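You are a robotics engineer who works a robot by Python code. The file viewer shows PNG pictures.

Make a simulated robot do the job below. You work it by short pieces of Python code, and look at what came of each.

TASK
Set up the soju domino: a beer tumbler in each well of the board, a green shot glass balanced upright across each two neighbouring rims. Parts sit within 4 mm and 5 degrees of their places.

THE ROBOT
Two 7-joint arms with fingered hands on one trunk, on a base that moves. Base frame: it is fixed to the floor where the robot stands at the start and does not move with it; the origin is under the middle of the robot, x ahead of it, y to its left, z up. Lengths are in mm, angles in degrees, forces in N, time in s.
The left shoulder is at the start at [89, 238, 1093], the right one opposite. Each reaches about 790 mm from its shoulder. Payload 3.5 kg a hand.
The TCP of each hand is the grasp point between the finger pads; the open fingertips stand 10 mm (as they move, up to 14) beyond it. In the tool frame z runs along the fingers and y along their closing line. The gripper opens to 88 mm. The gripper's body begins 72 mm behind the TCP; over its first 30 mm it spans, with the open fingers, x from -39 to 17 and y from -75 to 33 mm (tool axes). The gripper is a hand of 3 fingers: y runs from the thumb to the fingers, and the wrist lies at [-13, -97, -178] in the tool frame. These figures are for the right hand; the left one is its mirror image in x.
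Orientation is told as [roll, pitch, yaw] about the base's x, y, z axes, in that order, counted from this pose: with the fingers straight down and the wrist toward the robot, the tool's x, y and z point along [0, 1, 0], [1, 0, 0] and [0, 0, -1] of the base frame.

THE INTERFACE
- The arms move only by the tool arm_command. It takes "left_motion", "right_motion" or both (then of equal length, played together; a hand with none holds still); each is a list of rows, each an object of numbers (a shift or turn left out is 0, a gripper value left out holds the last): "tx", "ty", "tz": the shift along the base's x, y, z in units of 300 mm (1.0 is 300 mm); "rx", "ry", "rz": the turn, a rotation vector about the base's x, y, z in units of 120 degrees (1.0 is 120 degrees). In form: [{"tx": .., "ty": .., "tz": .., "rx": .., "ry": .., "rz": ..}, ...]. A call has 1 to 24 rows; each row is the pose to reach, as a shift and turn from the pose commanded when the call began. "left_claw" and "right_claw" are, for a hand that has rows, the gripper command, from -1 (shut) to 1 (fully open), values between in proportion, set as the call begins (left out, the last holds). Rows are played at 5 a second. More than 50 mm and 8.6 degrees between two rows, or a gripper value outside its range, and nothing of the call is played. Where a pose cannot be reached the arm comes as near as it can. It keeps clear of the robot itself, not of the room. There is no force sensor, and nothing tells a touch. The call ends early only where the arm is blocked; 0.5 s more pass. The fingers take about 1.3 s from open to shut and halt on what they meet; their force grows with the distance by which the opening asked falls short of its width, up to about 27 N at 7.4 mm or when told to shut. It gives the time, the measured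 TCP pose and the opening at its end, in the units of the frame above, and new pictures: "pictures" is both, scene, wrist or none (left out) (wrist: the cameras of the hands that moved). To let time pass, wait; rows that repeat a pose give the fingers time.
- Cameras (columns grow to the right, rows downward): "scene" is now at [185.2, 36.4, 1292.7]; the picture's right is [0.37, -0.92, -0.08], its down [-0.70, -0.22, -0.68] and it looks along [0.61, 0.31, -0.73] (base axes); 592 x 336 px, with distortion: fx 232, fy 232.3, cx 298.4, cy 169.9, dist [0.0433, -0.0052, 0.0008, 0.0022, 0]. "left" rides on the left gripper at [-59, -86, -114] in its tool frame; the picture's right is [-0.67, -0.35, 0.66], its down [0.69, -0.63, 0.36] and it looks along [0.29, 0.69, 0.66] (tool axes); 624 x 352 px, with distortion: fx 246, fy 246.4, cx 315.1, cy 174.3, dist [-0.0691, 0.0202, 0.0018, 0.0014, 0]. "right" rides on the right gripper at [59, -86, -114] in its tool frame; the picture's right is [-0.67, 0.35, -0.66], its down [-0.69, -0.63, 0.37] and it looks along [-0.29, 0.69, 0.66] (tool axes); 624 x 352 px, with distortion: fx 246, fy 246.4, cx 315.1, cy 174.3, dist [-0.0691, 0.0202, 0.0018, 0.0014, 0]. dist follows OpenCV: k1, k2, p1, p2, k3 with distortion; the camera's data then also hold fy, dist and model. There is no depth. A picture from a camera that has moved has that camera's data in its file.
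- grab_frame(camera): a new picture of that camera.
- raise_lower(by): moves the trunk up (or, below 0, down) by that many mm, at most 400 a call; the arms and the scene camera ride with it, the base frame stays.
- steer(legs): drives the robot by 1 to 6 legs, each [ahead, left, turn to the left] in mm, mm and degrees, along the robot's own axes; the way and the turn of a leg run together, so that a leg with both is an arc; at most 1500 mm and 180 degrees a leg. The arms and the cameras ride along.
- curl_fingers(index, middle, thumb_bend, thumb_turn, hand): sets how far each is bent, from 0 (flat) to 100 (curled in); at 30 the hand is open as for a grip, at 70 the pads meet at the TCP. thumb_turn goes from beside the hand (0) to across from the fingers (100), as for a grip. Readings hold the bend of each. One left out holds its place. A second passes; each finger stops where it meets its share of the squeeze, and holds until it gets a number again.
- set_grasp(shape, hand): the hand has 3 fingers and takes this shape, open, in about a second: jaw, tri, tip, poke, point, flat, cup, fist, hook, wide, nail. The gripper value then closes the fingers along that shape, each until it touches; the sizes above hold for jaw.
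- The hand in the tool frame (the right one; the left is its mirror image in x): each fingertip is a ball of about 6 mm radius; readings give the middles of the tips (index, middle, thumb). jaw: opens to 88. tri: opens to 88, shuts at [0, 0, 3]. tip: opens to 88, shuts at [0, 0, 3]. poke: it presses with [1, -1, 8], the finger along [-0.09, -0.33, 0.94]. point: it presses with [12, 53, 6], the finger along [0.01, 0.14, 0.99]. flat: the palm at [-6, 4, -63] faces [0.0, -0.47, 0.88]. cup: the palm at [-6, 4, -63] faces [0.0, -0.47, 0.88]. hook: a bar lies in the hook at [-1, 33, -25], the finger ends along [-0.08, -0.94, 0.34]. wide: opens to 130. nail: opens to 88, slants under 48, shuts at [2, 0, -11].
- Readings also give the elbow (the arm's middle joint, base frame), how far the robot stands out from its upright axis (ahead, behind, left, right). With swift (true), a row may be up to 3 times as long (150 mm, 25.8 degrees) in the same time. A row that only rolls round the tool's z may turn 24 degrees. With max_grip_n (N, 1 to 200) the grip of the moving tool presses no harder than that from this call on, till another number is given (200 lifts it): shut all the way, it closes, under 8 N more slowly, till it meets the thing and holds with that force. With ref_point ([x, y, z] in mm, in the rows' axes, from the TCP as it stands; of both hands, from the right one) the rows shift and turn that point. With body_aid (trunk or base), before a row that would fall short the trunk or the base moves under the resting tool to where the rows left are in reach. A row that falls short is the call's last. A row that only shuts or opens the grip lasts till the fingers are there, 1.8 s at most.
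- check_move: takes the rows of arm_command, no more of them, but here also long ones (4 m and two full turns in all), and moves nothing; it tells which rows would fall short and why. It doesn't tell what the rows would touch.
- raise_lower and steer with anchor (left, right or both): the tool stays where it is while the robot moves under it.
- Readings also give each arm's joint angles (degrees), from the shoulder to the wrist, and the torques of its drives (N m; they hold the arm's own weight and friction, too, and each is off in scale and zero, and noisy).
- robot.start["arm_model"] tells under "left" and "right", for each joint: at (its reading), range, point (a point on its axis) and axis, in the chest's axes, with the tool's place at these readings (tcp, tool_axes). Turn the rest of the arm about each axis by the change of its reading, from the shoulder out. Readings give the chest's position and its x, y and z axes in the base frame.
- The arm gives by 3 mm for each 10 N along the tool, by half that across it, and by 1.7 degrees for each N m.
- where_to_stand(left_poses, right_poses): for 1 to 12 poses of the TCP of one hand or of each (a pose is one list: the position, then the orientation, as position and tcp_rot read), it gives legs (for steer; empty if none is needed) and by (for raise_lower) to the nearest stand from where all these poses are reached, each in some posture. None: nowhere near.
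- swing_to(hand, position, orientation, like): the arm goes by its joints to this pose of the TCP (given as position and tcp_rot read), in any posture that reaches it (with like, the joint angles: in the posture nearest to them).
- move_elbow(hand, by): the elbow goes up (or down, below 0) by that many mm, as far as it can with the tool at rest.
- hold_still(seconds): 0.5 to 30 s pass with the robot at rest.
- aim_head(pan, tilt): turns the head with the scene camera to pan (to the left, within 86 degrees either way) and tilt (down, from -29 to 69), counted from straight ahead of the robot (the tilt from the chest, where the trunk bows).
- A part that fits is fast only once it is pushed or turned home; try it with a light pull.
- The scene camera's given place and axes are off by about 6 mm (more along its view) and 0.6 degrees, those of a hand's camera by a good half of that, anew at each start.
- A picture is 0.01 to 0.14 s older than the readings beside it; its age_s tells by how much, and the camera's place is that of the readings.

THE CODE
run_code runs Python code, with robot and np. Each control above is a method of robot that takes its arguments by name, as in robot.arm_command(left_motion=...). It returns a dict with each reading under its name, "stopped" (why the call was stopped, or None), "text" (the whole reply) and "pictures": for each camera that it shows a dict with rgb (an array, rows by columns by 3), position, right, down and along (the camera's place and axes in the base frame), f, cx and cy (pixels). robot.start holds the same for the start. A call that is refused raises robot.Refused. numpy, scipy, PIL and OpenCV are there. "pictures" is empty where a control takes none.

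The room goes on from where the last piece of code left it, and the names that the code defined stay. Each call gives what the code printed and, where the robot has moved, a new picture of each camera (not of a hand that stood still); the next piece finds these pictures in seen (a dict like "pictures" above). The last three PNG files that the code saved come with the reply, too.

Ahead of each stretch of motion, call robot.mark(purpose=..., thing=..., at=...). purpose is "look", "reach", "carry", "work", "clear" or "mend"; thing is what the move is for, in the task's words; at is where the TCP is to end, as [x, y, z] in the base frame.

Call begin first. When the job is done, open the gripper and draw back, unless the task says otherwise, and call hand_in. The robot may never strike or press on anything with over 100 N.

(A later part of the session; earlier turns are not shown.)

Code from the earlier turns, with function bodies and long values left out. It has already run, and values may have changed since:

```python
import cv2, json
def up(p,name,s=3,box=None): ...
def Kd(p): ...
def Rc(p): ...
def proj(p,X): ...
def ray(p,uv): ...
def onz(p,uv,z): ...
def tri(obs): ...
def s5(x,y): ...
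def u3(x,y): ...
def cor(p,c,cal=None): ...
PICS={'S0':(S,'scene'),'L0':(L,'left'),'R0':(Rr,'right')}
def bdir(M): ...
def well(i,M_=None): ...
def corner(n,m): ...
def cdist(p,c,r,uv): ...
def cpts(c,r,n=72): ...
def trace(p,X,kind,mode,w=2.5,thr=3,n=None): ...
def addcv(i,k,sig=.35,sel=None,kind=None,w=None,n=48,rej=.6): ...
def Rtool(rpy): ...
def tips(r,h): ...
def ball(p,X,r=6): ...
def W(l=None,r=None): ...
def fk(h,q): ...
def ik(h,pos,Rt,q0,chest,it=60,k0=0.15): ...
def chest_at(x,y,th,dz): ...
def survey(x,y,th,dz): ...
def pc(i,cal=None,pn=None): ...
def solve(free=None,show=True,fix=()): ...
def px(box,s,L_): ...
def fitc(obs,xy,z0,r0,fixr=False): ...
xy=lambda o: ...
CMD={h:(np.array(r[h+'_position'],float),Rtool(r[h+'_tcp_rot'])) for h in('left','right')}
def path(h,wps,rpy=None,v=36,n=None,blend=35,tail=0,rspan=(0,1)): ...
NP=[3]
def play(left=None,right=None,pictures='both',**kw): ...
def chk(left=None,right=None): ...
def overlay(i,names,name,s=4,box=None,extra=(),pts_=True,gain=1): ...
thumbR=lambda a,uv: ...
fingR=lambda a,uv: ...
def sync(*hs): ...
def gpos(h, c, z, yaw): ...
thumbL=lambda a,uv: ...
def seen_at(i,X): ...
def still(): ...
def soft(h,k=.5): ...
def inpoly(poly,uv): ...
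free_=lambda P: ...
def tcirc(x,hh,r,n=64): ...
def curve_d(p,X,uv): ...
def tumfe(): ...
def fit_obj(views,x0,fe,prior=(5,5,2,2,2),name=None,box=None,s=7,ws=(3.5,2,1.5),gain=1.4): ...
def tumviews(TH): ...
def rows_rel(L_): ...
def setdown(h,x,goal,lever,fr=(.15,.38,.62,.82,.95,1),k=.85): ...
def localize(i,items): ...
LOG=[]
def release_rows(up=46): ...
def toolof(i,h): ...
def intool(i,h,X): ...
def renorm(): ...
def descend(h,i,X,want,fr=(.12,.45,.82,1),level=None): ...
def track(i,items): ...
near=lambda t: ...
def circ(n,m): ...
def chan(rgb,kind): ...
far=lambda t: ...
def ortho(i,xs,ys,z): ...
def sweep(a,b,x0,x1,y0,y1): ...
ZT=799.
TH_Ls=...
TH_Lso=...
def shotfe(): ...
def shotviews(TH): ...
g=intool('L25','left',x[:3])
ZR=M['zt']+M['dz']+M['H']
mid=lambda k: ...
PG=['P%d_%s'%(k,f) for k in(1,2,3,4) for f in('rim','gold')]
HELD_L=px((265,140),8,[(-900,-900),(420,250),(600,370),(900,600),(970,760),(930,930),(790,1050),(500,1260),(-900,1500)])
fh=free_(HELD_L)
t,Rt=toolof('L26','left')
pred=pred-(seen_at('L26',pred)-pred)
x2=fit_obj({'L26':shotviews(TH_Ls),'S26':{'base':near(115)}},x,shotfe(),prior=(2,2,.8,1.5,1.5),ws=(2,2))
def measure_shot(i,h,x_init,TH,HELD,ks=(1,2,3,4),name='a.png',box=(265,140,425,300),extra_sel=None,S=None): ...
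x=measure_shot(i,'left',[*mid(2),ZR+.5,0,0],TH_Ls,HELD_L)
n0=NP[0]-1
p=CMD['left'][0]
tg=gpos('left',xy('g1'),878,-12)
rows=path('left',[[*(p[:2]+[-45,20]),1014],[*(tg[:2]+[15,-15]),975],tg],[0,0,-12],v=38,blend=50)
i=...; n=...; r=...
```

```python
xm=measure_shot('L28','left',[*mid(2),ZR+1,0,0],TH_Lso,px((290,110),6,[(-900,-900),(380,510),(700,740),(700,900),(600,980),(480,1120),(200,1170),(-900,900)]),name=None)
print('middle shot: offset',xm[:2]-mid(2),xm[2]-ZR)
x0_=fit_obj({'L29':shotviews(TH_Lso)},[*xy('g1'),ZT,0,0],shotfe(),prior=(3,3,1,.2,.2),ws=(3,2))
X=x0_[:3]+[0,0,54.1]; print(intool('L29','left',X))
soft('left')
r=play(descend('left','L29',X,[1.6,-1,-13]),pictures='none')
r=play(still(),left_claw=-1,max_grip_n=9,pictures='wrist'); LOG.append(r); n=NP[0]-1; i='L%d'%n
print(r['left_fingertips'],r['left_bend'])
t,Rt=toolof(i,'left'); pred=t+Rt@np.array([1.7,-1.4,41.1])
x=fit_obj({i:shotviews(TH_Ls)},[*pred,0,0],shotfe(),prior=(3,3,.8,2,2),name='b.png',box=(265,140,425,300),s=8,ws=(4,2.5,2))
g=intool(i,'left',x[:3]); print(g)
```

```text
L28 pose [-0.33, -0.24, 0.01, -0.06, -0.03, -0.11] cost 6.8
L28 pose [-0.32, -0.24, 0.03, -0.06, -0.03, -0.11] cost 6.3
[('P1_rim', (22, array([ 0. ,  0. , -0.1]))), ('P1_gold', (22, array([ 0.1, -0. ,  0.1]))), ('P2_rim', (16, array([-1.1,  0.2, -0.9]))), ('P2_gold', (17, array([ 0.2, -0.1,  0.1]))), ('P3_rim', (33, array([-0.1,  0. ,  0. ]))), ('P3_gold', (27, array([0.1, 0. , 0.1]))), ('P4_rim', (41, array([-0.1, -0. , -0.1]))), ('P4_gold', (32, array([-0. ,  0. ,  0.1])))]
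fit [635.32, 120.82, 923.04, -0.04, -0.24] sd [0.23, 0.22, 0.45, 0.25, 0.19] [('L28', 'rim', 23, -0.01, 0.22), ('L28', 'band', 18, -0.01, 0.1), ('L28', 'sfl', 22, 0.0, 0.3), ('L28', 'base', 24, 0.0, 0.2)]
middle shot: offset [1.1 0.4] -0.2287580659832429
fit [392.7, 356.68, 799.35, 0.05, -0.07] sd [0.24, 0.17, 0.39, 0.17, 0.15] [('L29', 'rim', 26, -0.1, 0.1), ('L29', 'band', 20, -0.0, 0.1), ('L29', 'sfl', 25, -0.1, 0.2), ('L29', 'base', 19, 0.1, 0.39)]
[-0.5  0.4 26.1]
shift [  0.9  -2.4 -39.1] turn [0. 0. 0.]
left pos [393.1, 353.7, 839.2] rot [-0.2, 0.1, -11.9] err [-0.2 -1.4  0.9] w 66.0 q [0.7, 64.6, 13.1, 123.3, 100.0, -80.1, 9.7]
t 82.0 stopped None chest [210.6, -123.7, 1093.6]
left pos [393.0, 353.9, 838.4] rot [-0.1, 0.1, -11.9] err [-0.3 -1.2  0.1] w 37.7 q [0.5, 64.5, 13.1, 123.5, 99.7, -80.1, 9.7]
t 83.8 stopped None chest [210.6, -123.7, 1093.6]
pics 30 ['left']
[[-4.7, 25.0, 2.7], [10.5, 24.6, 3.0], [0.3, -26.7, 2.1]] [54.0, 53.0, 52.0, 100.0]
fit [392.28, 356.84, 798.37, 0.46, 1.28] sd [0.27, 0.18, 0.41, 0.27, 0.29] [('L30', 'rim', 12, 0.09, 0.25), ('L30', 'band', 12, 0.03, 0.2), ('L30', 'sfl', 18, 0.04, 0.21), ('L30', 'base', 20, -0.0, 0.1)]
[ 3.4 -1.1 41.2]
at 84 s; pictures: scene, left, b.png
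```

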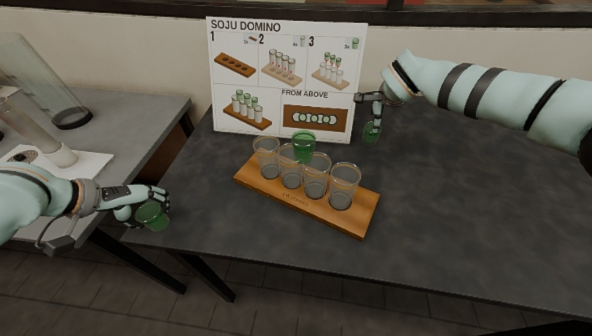

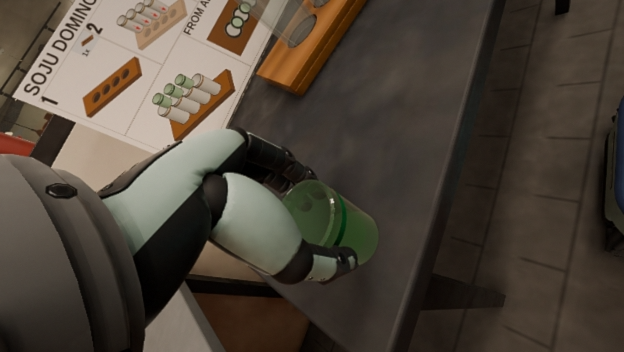

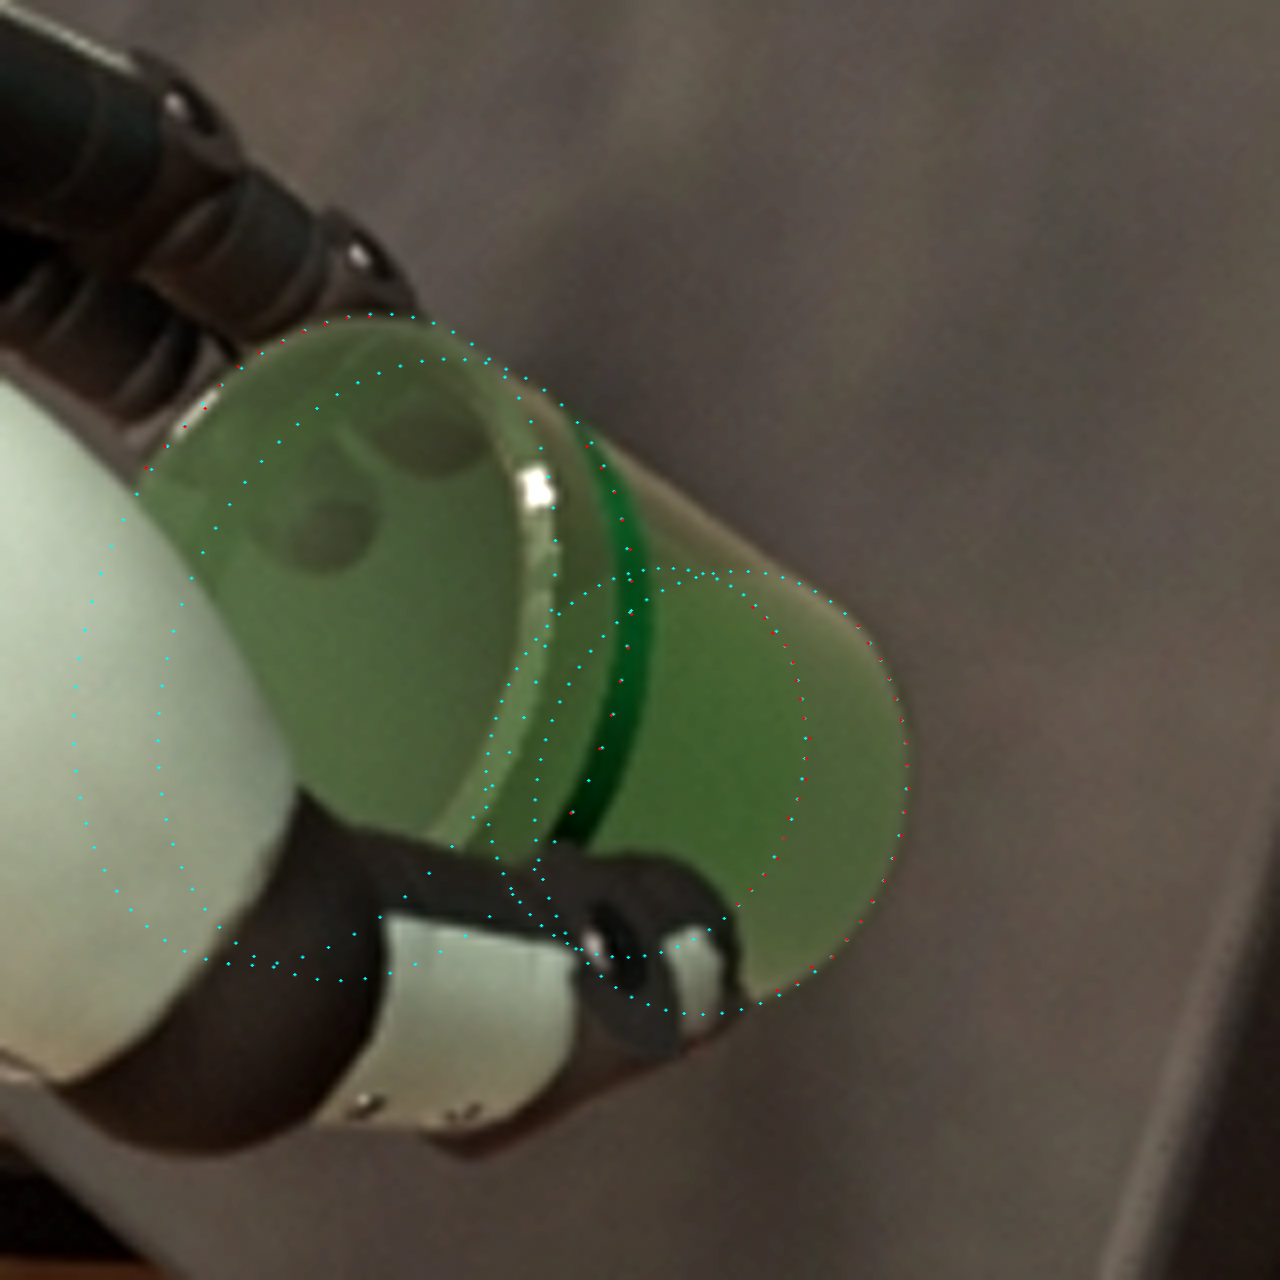

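```python
soft('left'); p=CMD['left'][0]; YL=-3
off=-(Rtool([0,0,YL])@g); w=mid(1)+off[:2]; zh=ZR+8+off[2]
rows=path('left',[[*p[:2],p[2]+50],[*(p[:2]+[75,-55]),zh+18],[*w,zh+18],[*w,zh]],[0,0,YL],v=30,blend=45,rspan=(.15,.85))
print(len(rows),w,zh)
if chk(rows).startswith('every'):
    robot.mark(purpose='carry',thing='green shot glass',at=[*w.tolist(),float(zh-8)])
    r=play(rows); LOG.append(r); n=NP[0]-1; i='L%d'%n
    print(r['left_fingertips'],r['left_joint torques'])
    def notbehind(i,xs):
        p=pc(i); H=[cv2.convexHull(np.r_[proj(p,tcirc(x,54,26.5)),proj(p,tcirc(x,0,22.5))].astype(np.float32)).reshape(-1,2) for x in xs]
        return lambda a,uv:~np.any([inpoly(h,uv) for h in H],0)
    t,Rt=toolof(i,'left'); pred=t+Rt@g; pred=pred-(seen_at(i,pred)-pred); print('pred',pred)
    x=measure_shot(i,'left',[*pred,.3,.8],TH_Ls,HELD_L,extra_sel=notbehind(i,[xm]))
    print('offset',x[:2]-mid(1),'above rims',x[2]-ZR,intool(i,'left',x[:3]))
    overlay(i,PG,'b.png',5,(270,20,600,340),gain=1.3,extra=[tcirc(xm,54.1,24),tcirc(xm,0,19.9)])
    overlay('S%d'%n,[],'c.png',10,(235,100,375,220),gain=1.5,extra=[tcirc(x,0,19.9)])
```

```text
18 [632.2 179.6] 972.4268423765681
every row is in reach
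left fingertips at the last pose, as now bent (base frame): [[656.0, 172.0, 969.0], [658.0, 187.0, 969.0], [605.0, 180.0, 970.0]]
left pos [633.9, 178.0, 972.5] rot [0.1, 0.0, -3.0] err [ 1.7 -1.6  0.1] w 37.0 q [76.6, 49.1, -42.1, 108.9, 91.7, -100.2, 69.1]
t 87.7 stopped None chest [210.3, -125.2, 1096.5]
pics 31 ['scene', 'left']
[[-4.3, 23.2, 2.7], [9.3, 24.7, 4.1], [0.6, -26.5, 1.6]] [12.71, 4.03, 6.9, 1.31, -0.25, 0.27, 0.08]
pred [633.1 181.8 933.7]
L31 pose [0.3, -0.39, 0.38, -0.07, -0.01, -0.07] cost 10.9
L31 pose [0.27, -0.4, 0.38, -0.07, -0.01, -0.07] cost 10.7
[('P1_rim', (18, array([-0.6,  0. , -0.5]))), ('P1_gold', (17, array([-0., -0., -0.]))), ('P2_rim', (14, array([-0.1,  0. ,  0. ]))), ('P2_gold', (17, array([ 0.2, -0. ,  0.1]))), ('P3_rim', (23, array([-0.1, -0.1, -0.1]))), ('P3_gold', (29, array([0.1, 0.1, 0.1]))), ('P4_rim', (42, array([-0.2, -0.2,  0. ]))), ('P4_gold', (37, array([0.1, 0.2, 0.1])))]
fit [633.34, 181.72, 932.83, -0.48, 1.46] sd [0.28, 0.19, 0.39, 0.25, 0.27] [('L31', 'rim', 12, 0.03, 0.1), ('L31', 'band', 12, -0.01, 0.3), ('L31', 'sfl', 18, -0.15, 0.44), ('L31', 'base', 20, 0.0, 0.1)]
offset [ 2.  -1.3] above rims 9.567107908064145 [ 3.6 -1.1 41.7]
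at 88 s; pictures: scene, left, a.png, b.png, c.png
```

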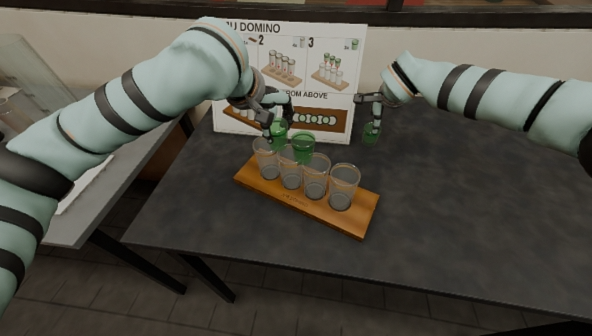

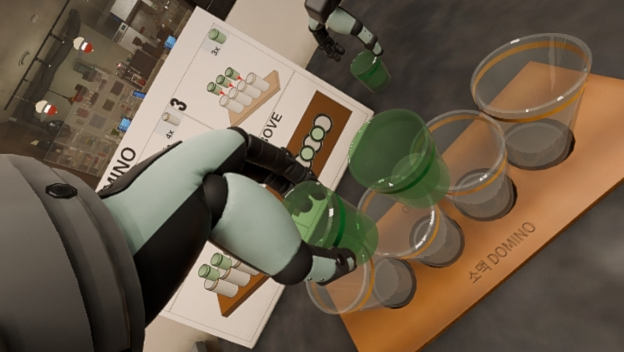

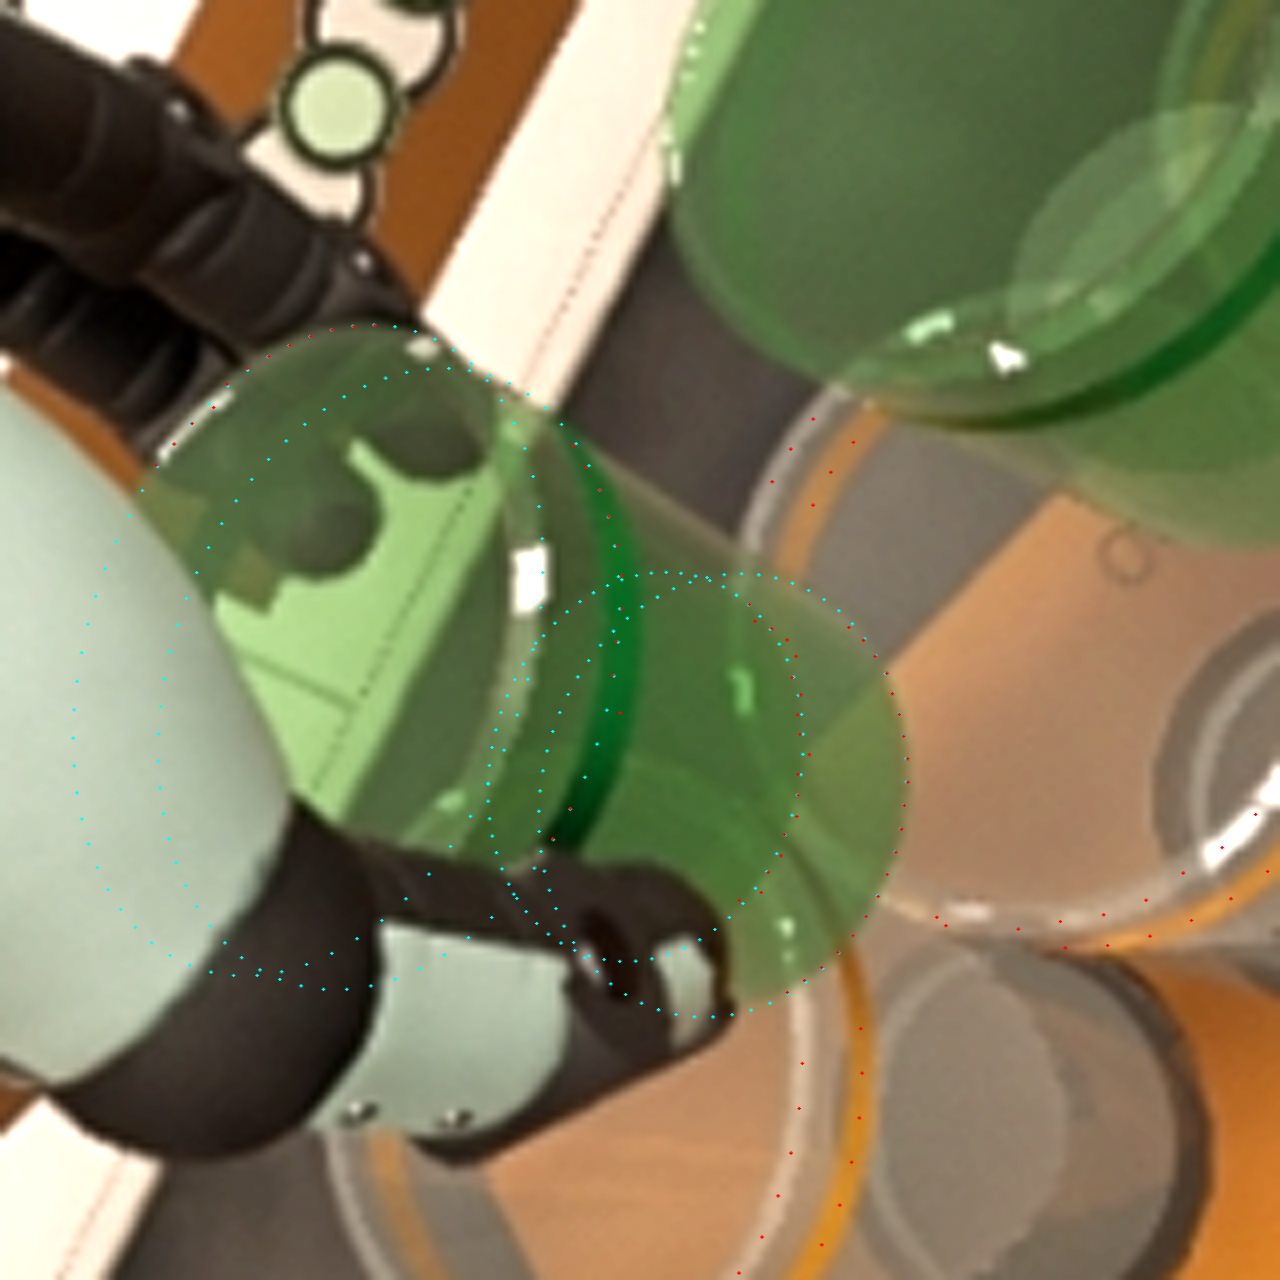

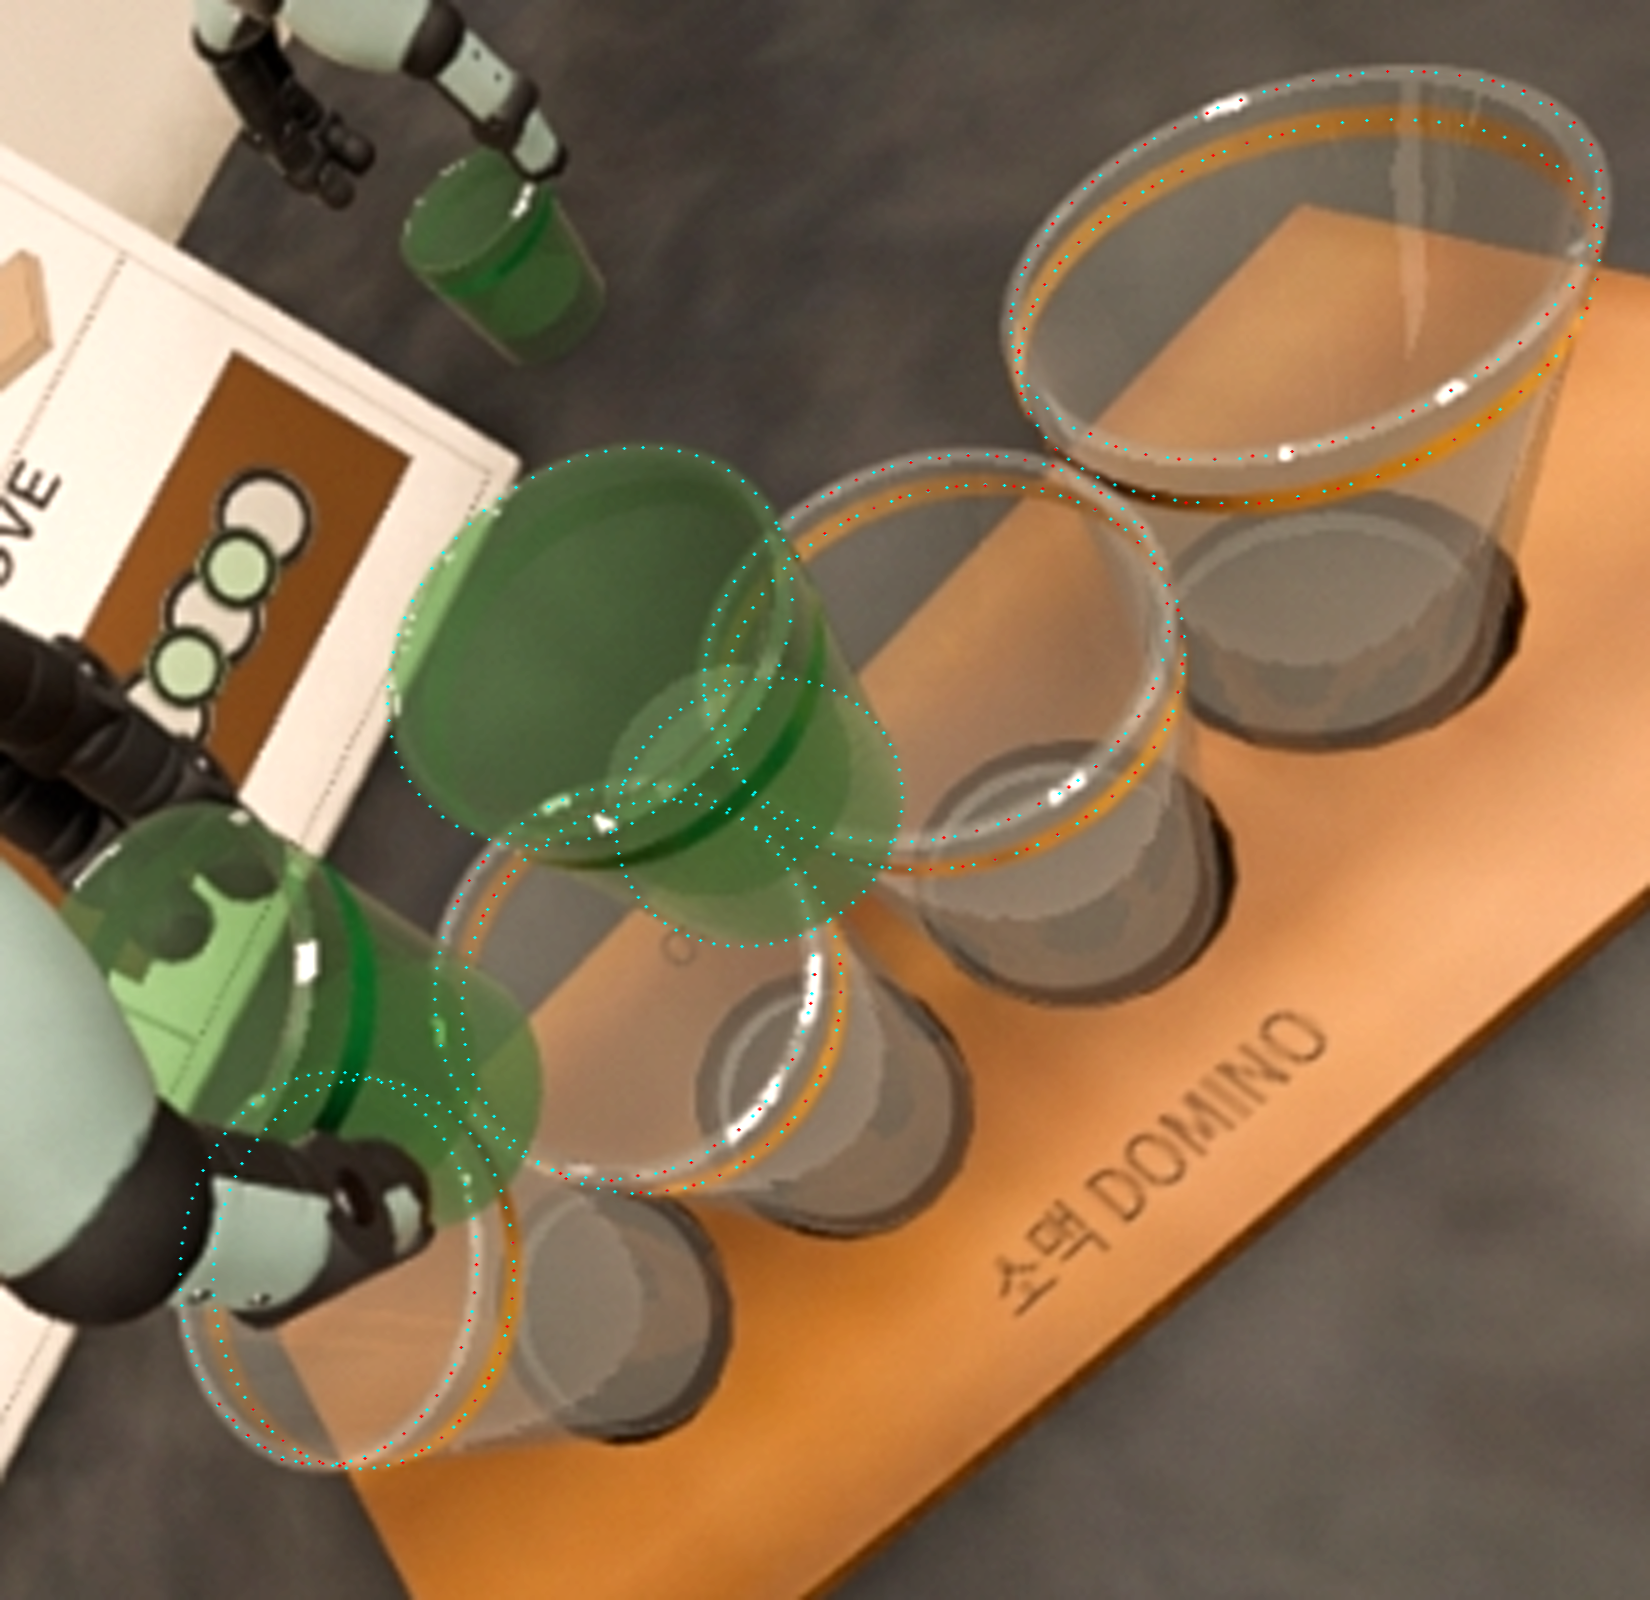

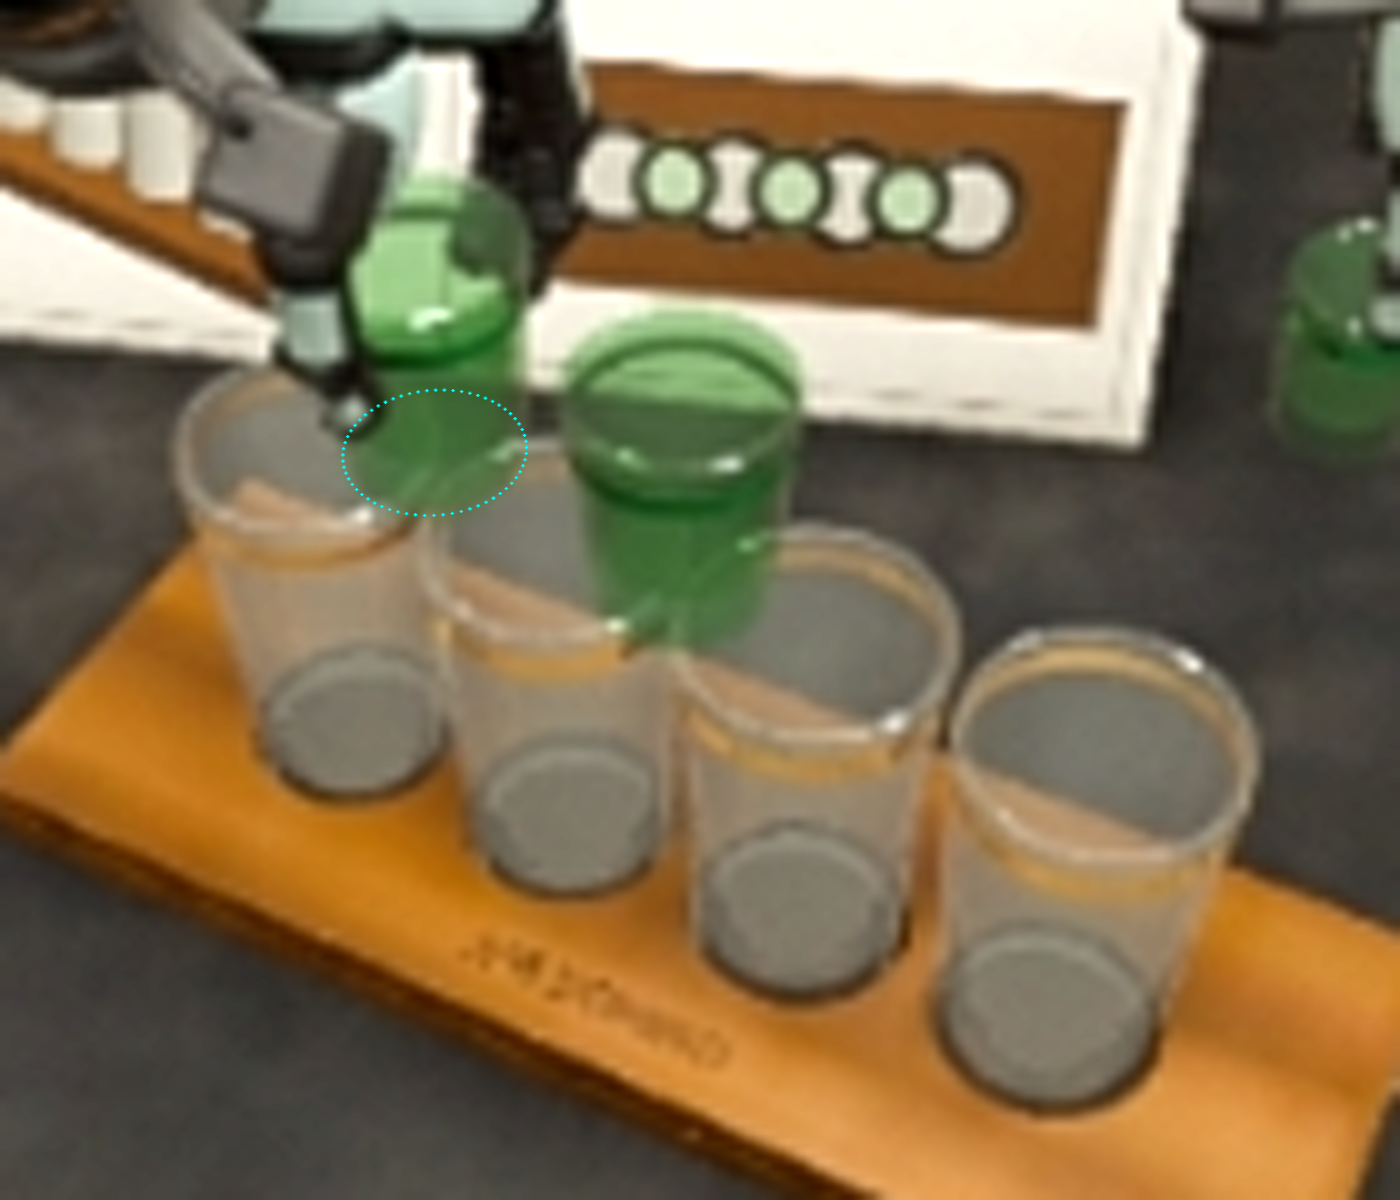

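```python
r=play(setdown('left',x,[*mid(1),ZR-.6],41,fr=(.18,.45,.72,.91,1),k=.8)); LOG.append(r); n=NP[0]-1; i='L%d'%n
x=measure_shot(i,'left',[*mid(1),ZR,0,0],TH_Ls,HELD_L,extra_sel=notbehind(i,[xm]))
print('offset',x[:2]-mid(1),'above rims',x[2]-ZR,intool(i,'left',x[:3]),r['left_joint torques'],r['left_fingertips'])
```

```text
left pos [629.4, 180.4, 961.2] rot [0.6, -1.2, -3.0] err [ 0.1 -0.3 -1.1] w 37.0 q [74.2, 49.7, -41.8, 110.9, 88.8, -98.6, 68.7]
t 89.1 stopped None chest [210.3, -125.4, 1096.5]
pics 32 ['scene', 'left']
L32 pose [-0.59, -0.53, -0.04, -0.06, -0.05, -0.04] cost 11.2
L32 pose [-0.56, -0.6, -0.04, -0.08, -0.06, -0.03] cost 10.7
[('P1_rim', (12, array([-1.2,  0.2, -1.1]))), ('P1_gold', (15, array([-0.1, -0.1, -0.1]))), ('P2_rim', (14, array([ 0. , -0.1,  0. ]))), ('P2_gold', (18, array([ 0.1, -0. ,  0.1]))), ('P3_rim', (24, array([-0.1,  0. , -0. ]))), ('P3_gold', (30, array([0.1, 0.1, 0.1]))), ('P4_rim', (40, array([-0.1, -0.2,  0.1]))), ('P4_gold', (34, array([0. , 0.3, 0. ])))]
fit [630.25, 183.78, 922.43, -0.01, 0.57] sd [0.31, 0.2, 0.45, 0.25, 0.26] [('L32', 'rim', 12, -0.05, 0.25), ('L32', 'band', 14, 0.06, 0.15), ('L32', 'sfl', 18, 0.0, 0.4), ('L32', 'base', 20, 0.02, 0.1)]
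offset [-1.   0.7] above rims -0.8348536239625446 [ 3.8 -1.2 41.8] [12.57, 3.6, 6.41, 0.87, -0.22, 0.19, 0.11] [[-4.3, 23.2, 2.7], [9.3, 24.7, 4.1], [0.6, -26.5, 1.6]]
at 89 s; pictures: scene, left, a.png
```

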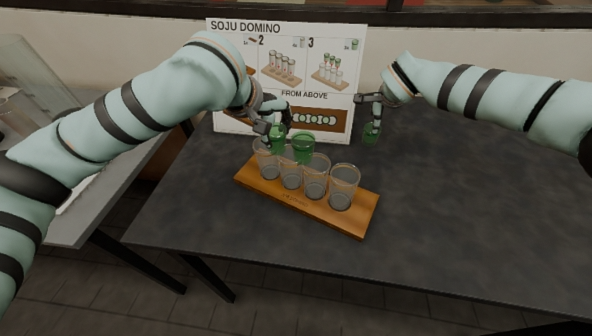

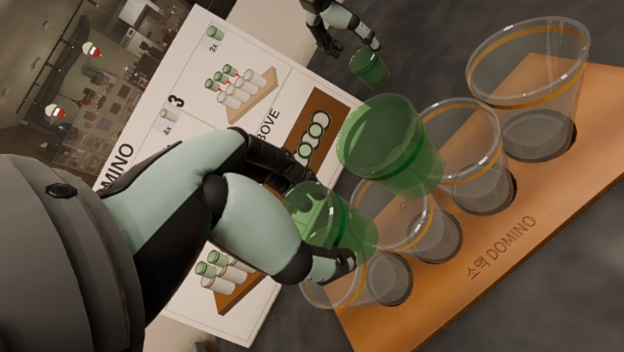

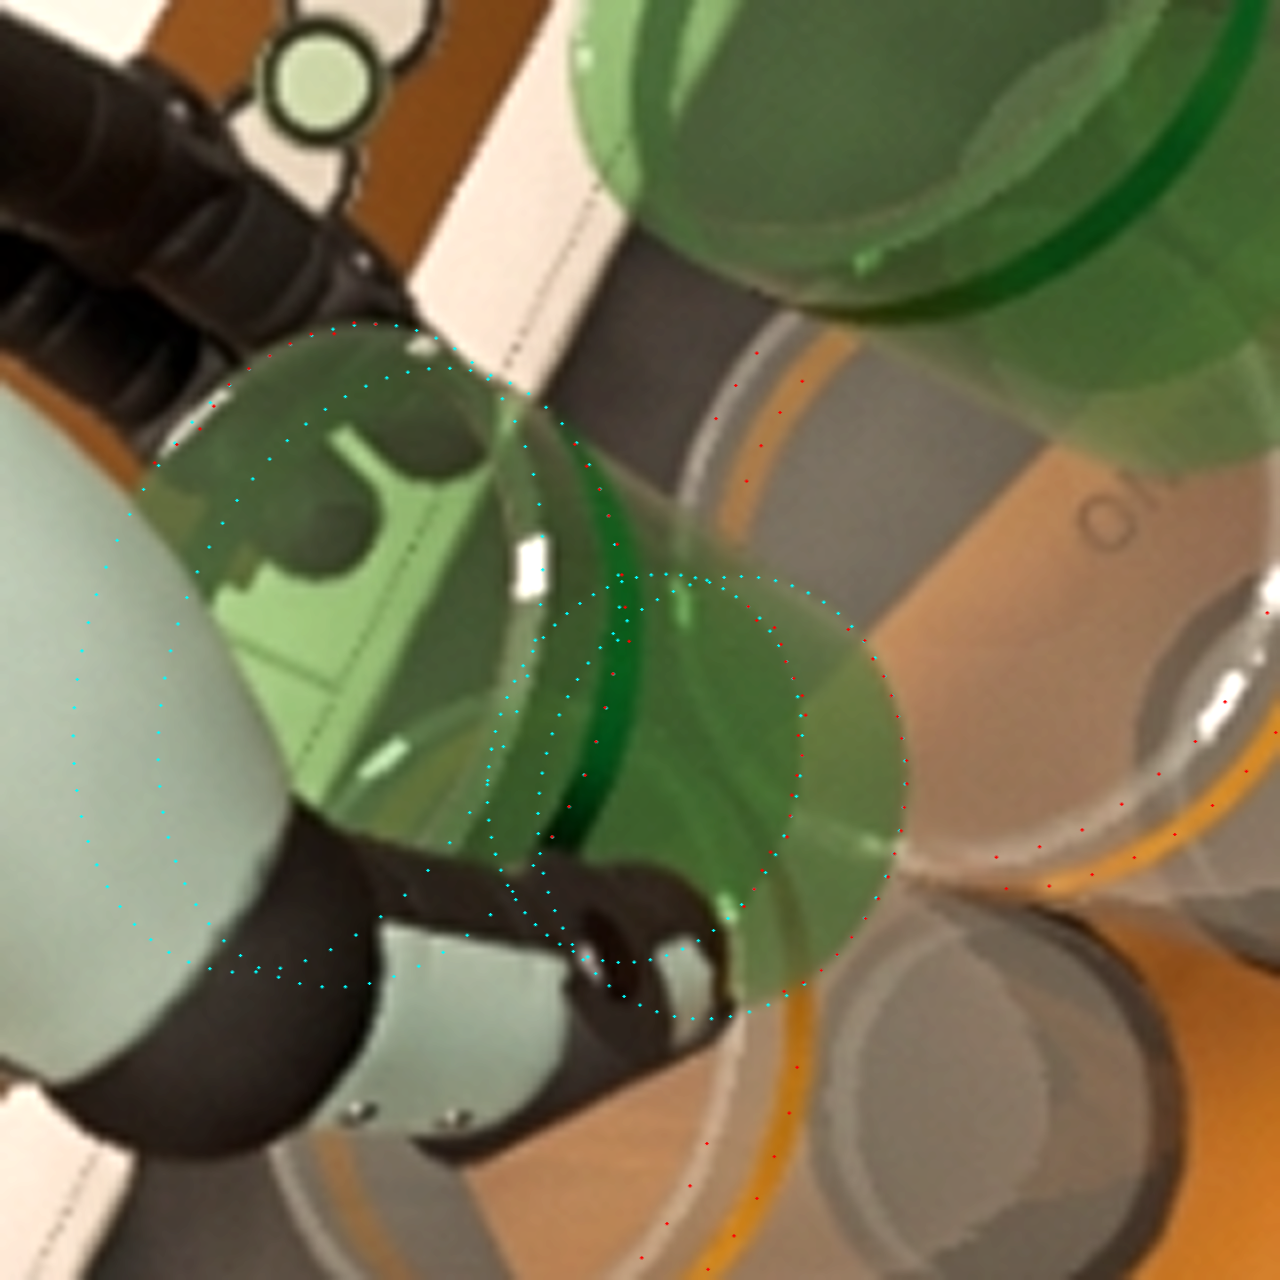

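```python
soft('left',.3); p=CMD['left'][0]
robot.mark(purpose='clear',thing='green shot glass',at=[480.,320.,1030.])
r=play(rows_rel([(np.array([0,0,z]),np.zeros(3)) for z in(-.4,-.4,5,22,44)]),left_claw=.5,pictures='wrist'); n0=NP[0]-1; print(r['left_joint torques'])
p=CMD['left'][0]
r=play(path('left',[[*(p[:2]+[-30,28]),1022],[480,320,1030]],[0,0,-5],v=38,blend=30),left_claw=1); LOG.append(r); n=NP[0]-1
g_=robot.grab_frame(camera='right'); PICS['R%d'%n]=(g_['pictures']['right'],'right')
i='L%d'%n0
xl=measure_shot(i,'left',[*mid(1),ZR,0,0],TH_Lso,px((290,110),6,[(-900,-900),(380,510),(700,740),(700,900),(600,980),(480,1120),(200,1170),(-900,900)]),extra_sel=notbehind(i,[xm]),box=(285,160,445,310))
print('left shot: offset',xl[:2]-mid(1),xl[2]-ZR)
overlay('S%d'%n,[],'c.png',10,(235,100,375,220),gain=1.5)
i='R%d'%n
TH_Rso=px((170,130),7,[(2300,-900),(1330,330),(1200,470),(1060,700),(990,800),(880,860),(780,860),(700,930),(620,980),(610,1150),(2300,1500)])
x0_=fit_obj({i:shotviews(TH_Rso)},[*xy('g3'),ZT,0,0],shotfe(),prior=(3,3,1,.2,.2),ws=(3.5,2),name='b.png',box=(200,165,350,300),s=8)
X=x0_[:3]+[0,0,54.1]; print(intool(i,'right',X))
```

```text
left pos [630.0, 179.6, 1006.5] rot [0.6, -1.1, -3.0] err [ 0.7 -1.   0.6] w 67.9 q [80.2, 50.7, -40.4, 109.3, 96.1, -103.1, 70.7]
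t 91.6 stopped None chest [210.8, -124.0, 1095.1]
pics 33 ['left']
[13.1, 3.9, 6.43, 0.33, -0.09, 0.14, 0.1]
left pos [480.3, 319.7, 1030.1] rot [0.1, -0.1, -5.1] err [ 0.3 -0.3  0.1] w 82.7 q [48.8, 84.2, -9.6, 120.1, 117.8, -91.9, 44.1]
t 93.6 stopped None chest [209.1, -125.0, 1097.7]
pics 34 ['scene', 'left']
L33 pose [-0.68, 0.58, 0.85, -0.09, -0.06, -0.06] cost 6.4
L33 pose [-0.73, 0.63, 0.83, -0.09, -0.05, -0.07] cost 7.5
[('P1_rim', (16, array([ 0. , -0.1,  0. ]))), ('P1_gold', (13, array([0.1, 0.1, 0.1]))), ('P2_rim', (15, array([ 0.1, -0.1, -0. ]))), ('P2_gold', (16, array([ 0.2, -0.1,  0.1]))), ('P3_rim', (26, array([-0.2, -0.2, -0.1]))), ('P3_gold', (26, array([0.1, 0.1, 0.1]))), ('P4_rim', (36, array([-0.1, -0. , -0. ]))), ('P4_gold', (42, array([0. , 0. , 0.1])))]
fit [630.18, 183.52, 922.7, 0.0, -0.07] sd [0.27, 0.24, 0.49, 0.28, 0.23] [('L33', 'rim', 23, -0.02, 0.28), ('L33', 'band', 18, 0.0, 0.1), ('L33', 'sfl', 21, -0.11, 0.31), ('L33', 'base', 23, 0.03, 0.2)]
left shot: offset [-1.1  0.5] -0.5675737414776449
fit [886.59, 41.97, 799.14, 0.01, -0.05] sd [0.27, 0.17, 0.42, 0.17, 0.15] [('R34', 'rim', 25, -0.03, 0.21), ('R34', 'band', 19, -0.0, 0.12), ('R34', 'sfl', 25, 0.03, 0.16), ('R34', 'base', 19, 0.03, 0.49)]
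[-1.3  0.8 24.1]
at 94 s; pictures: scene, left, a.png, c.png, b.png
```

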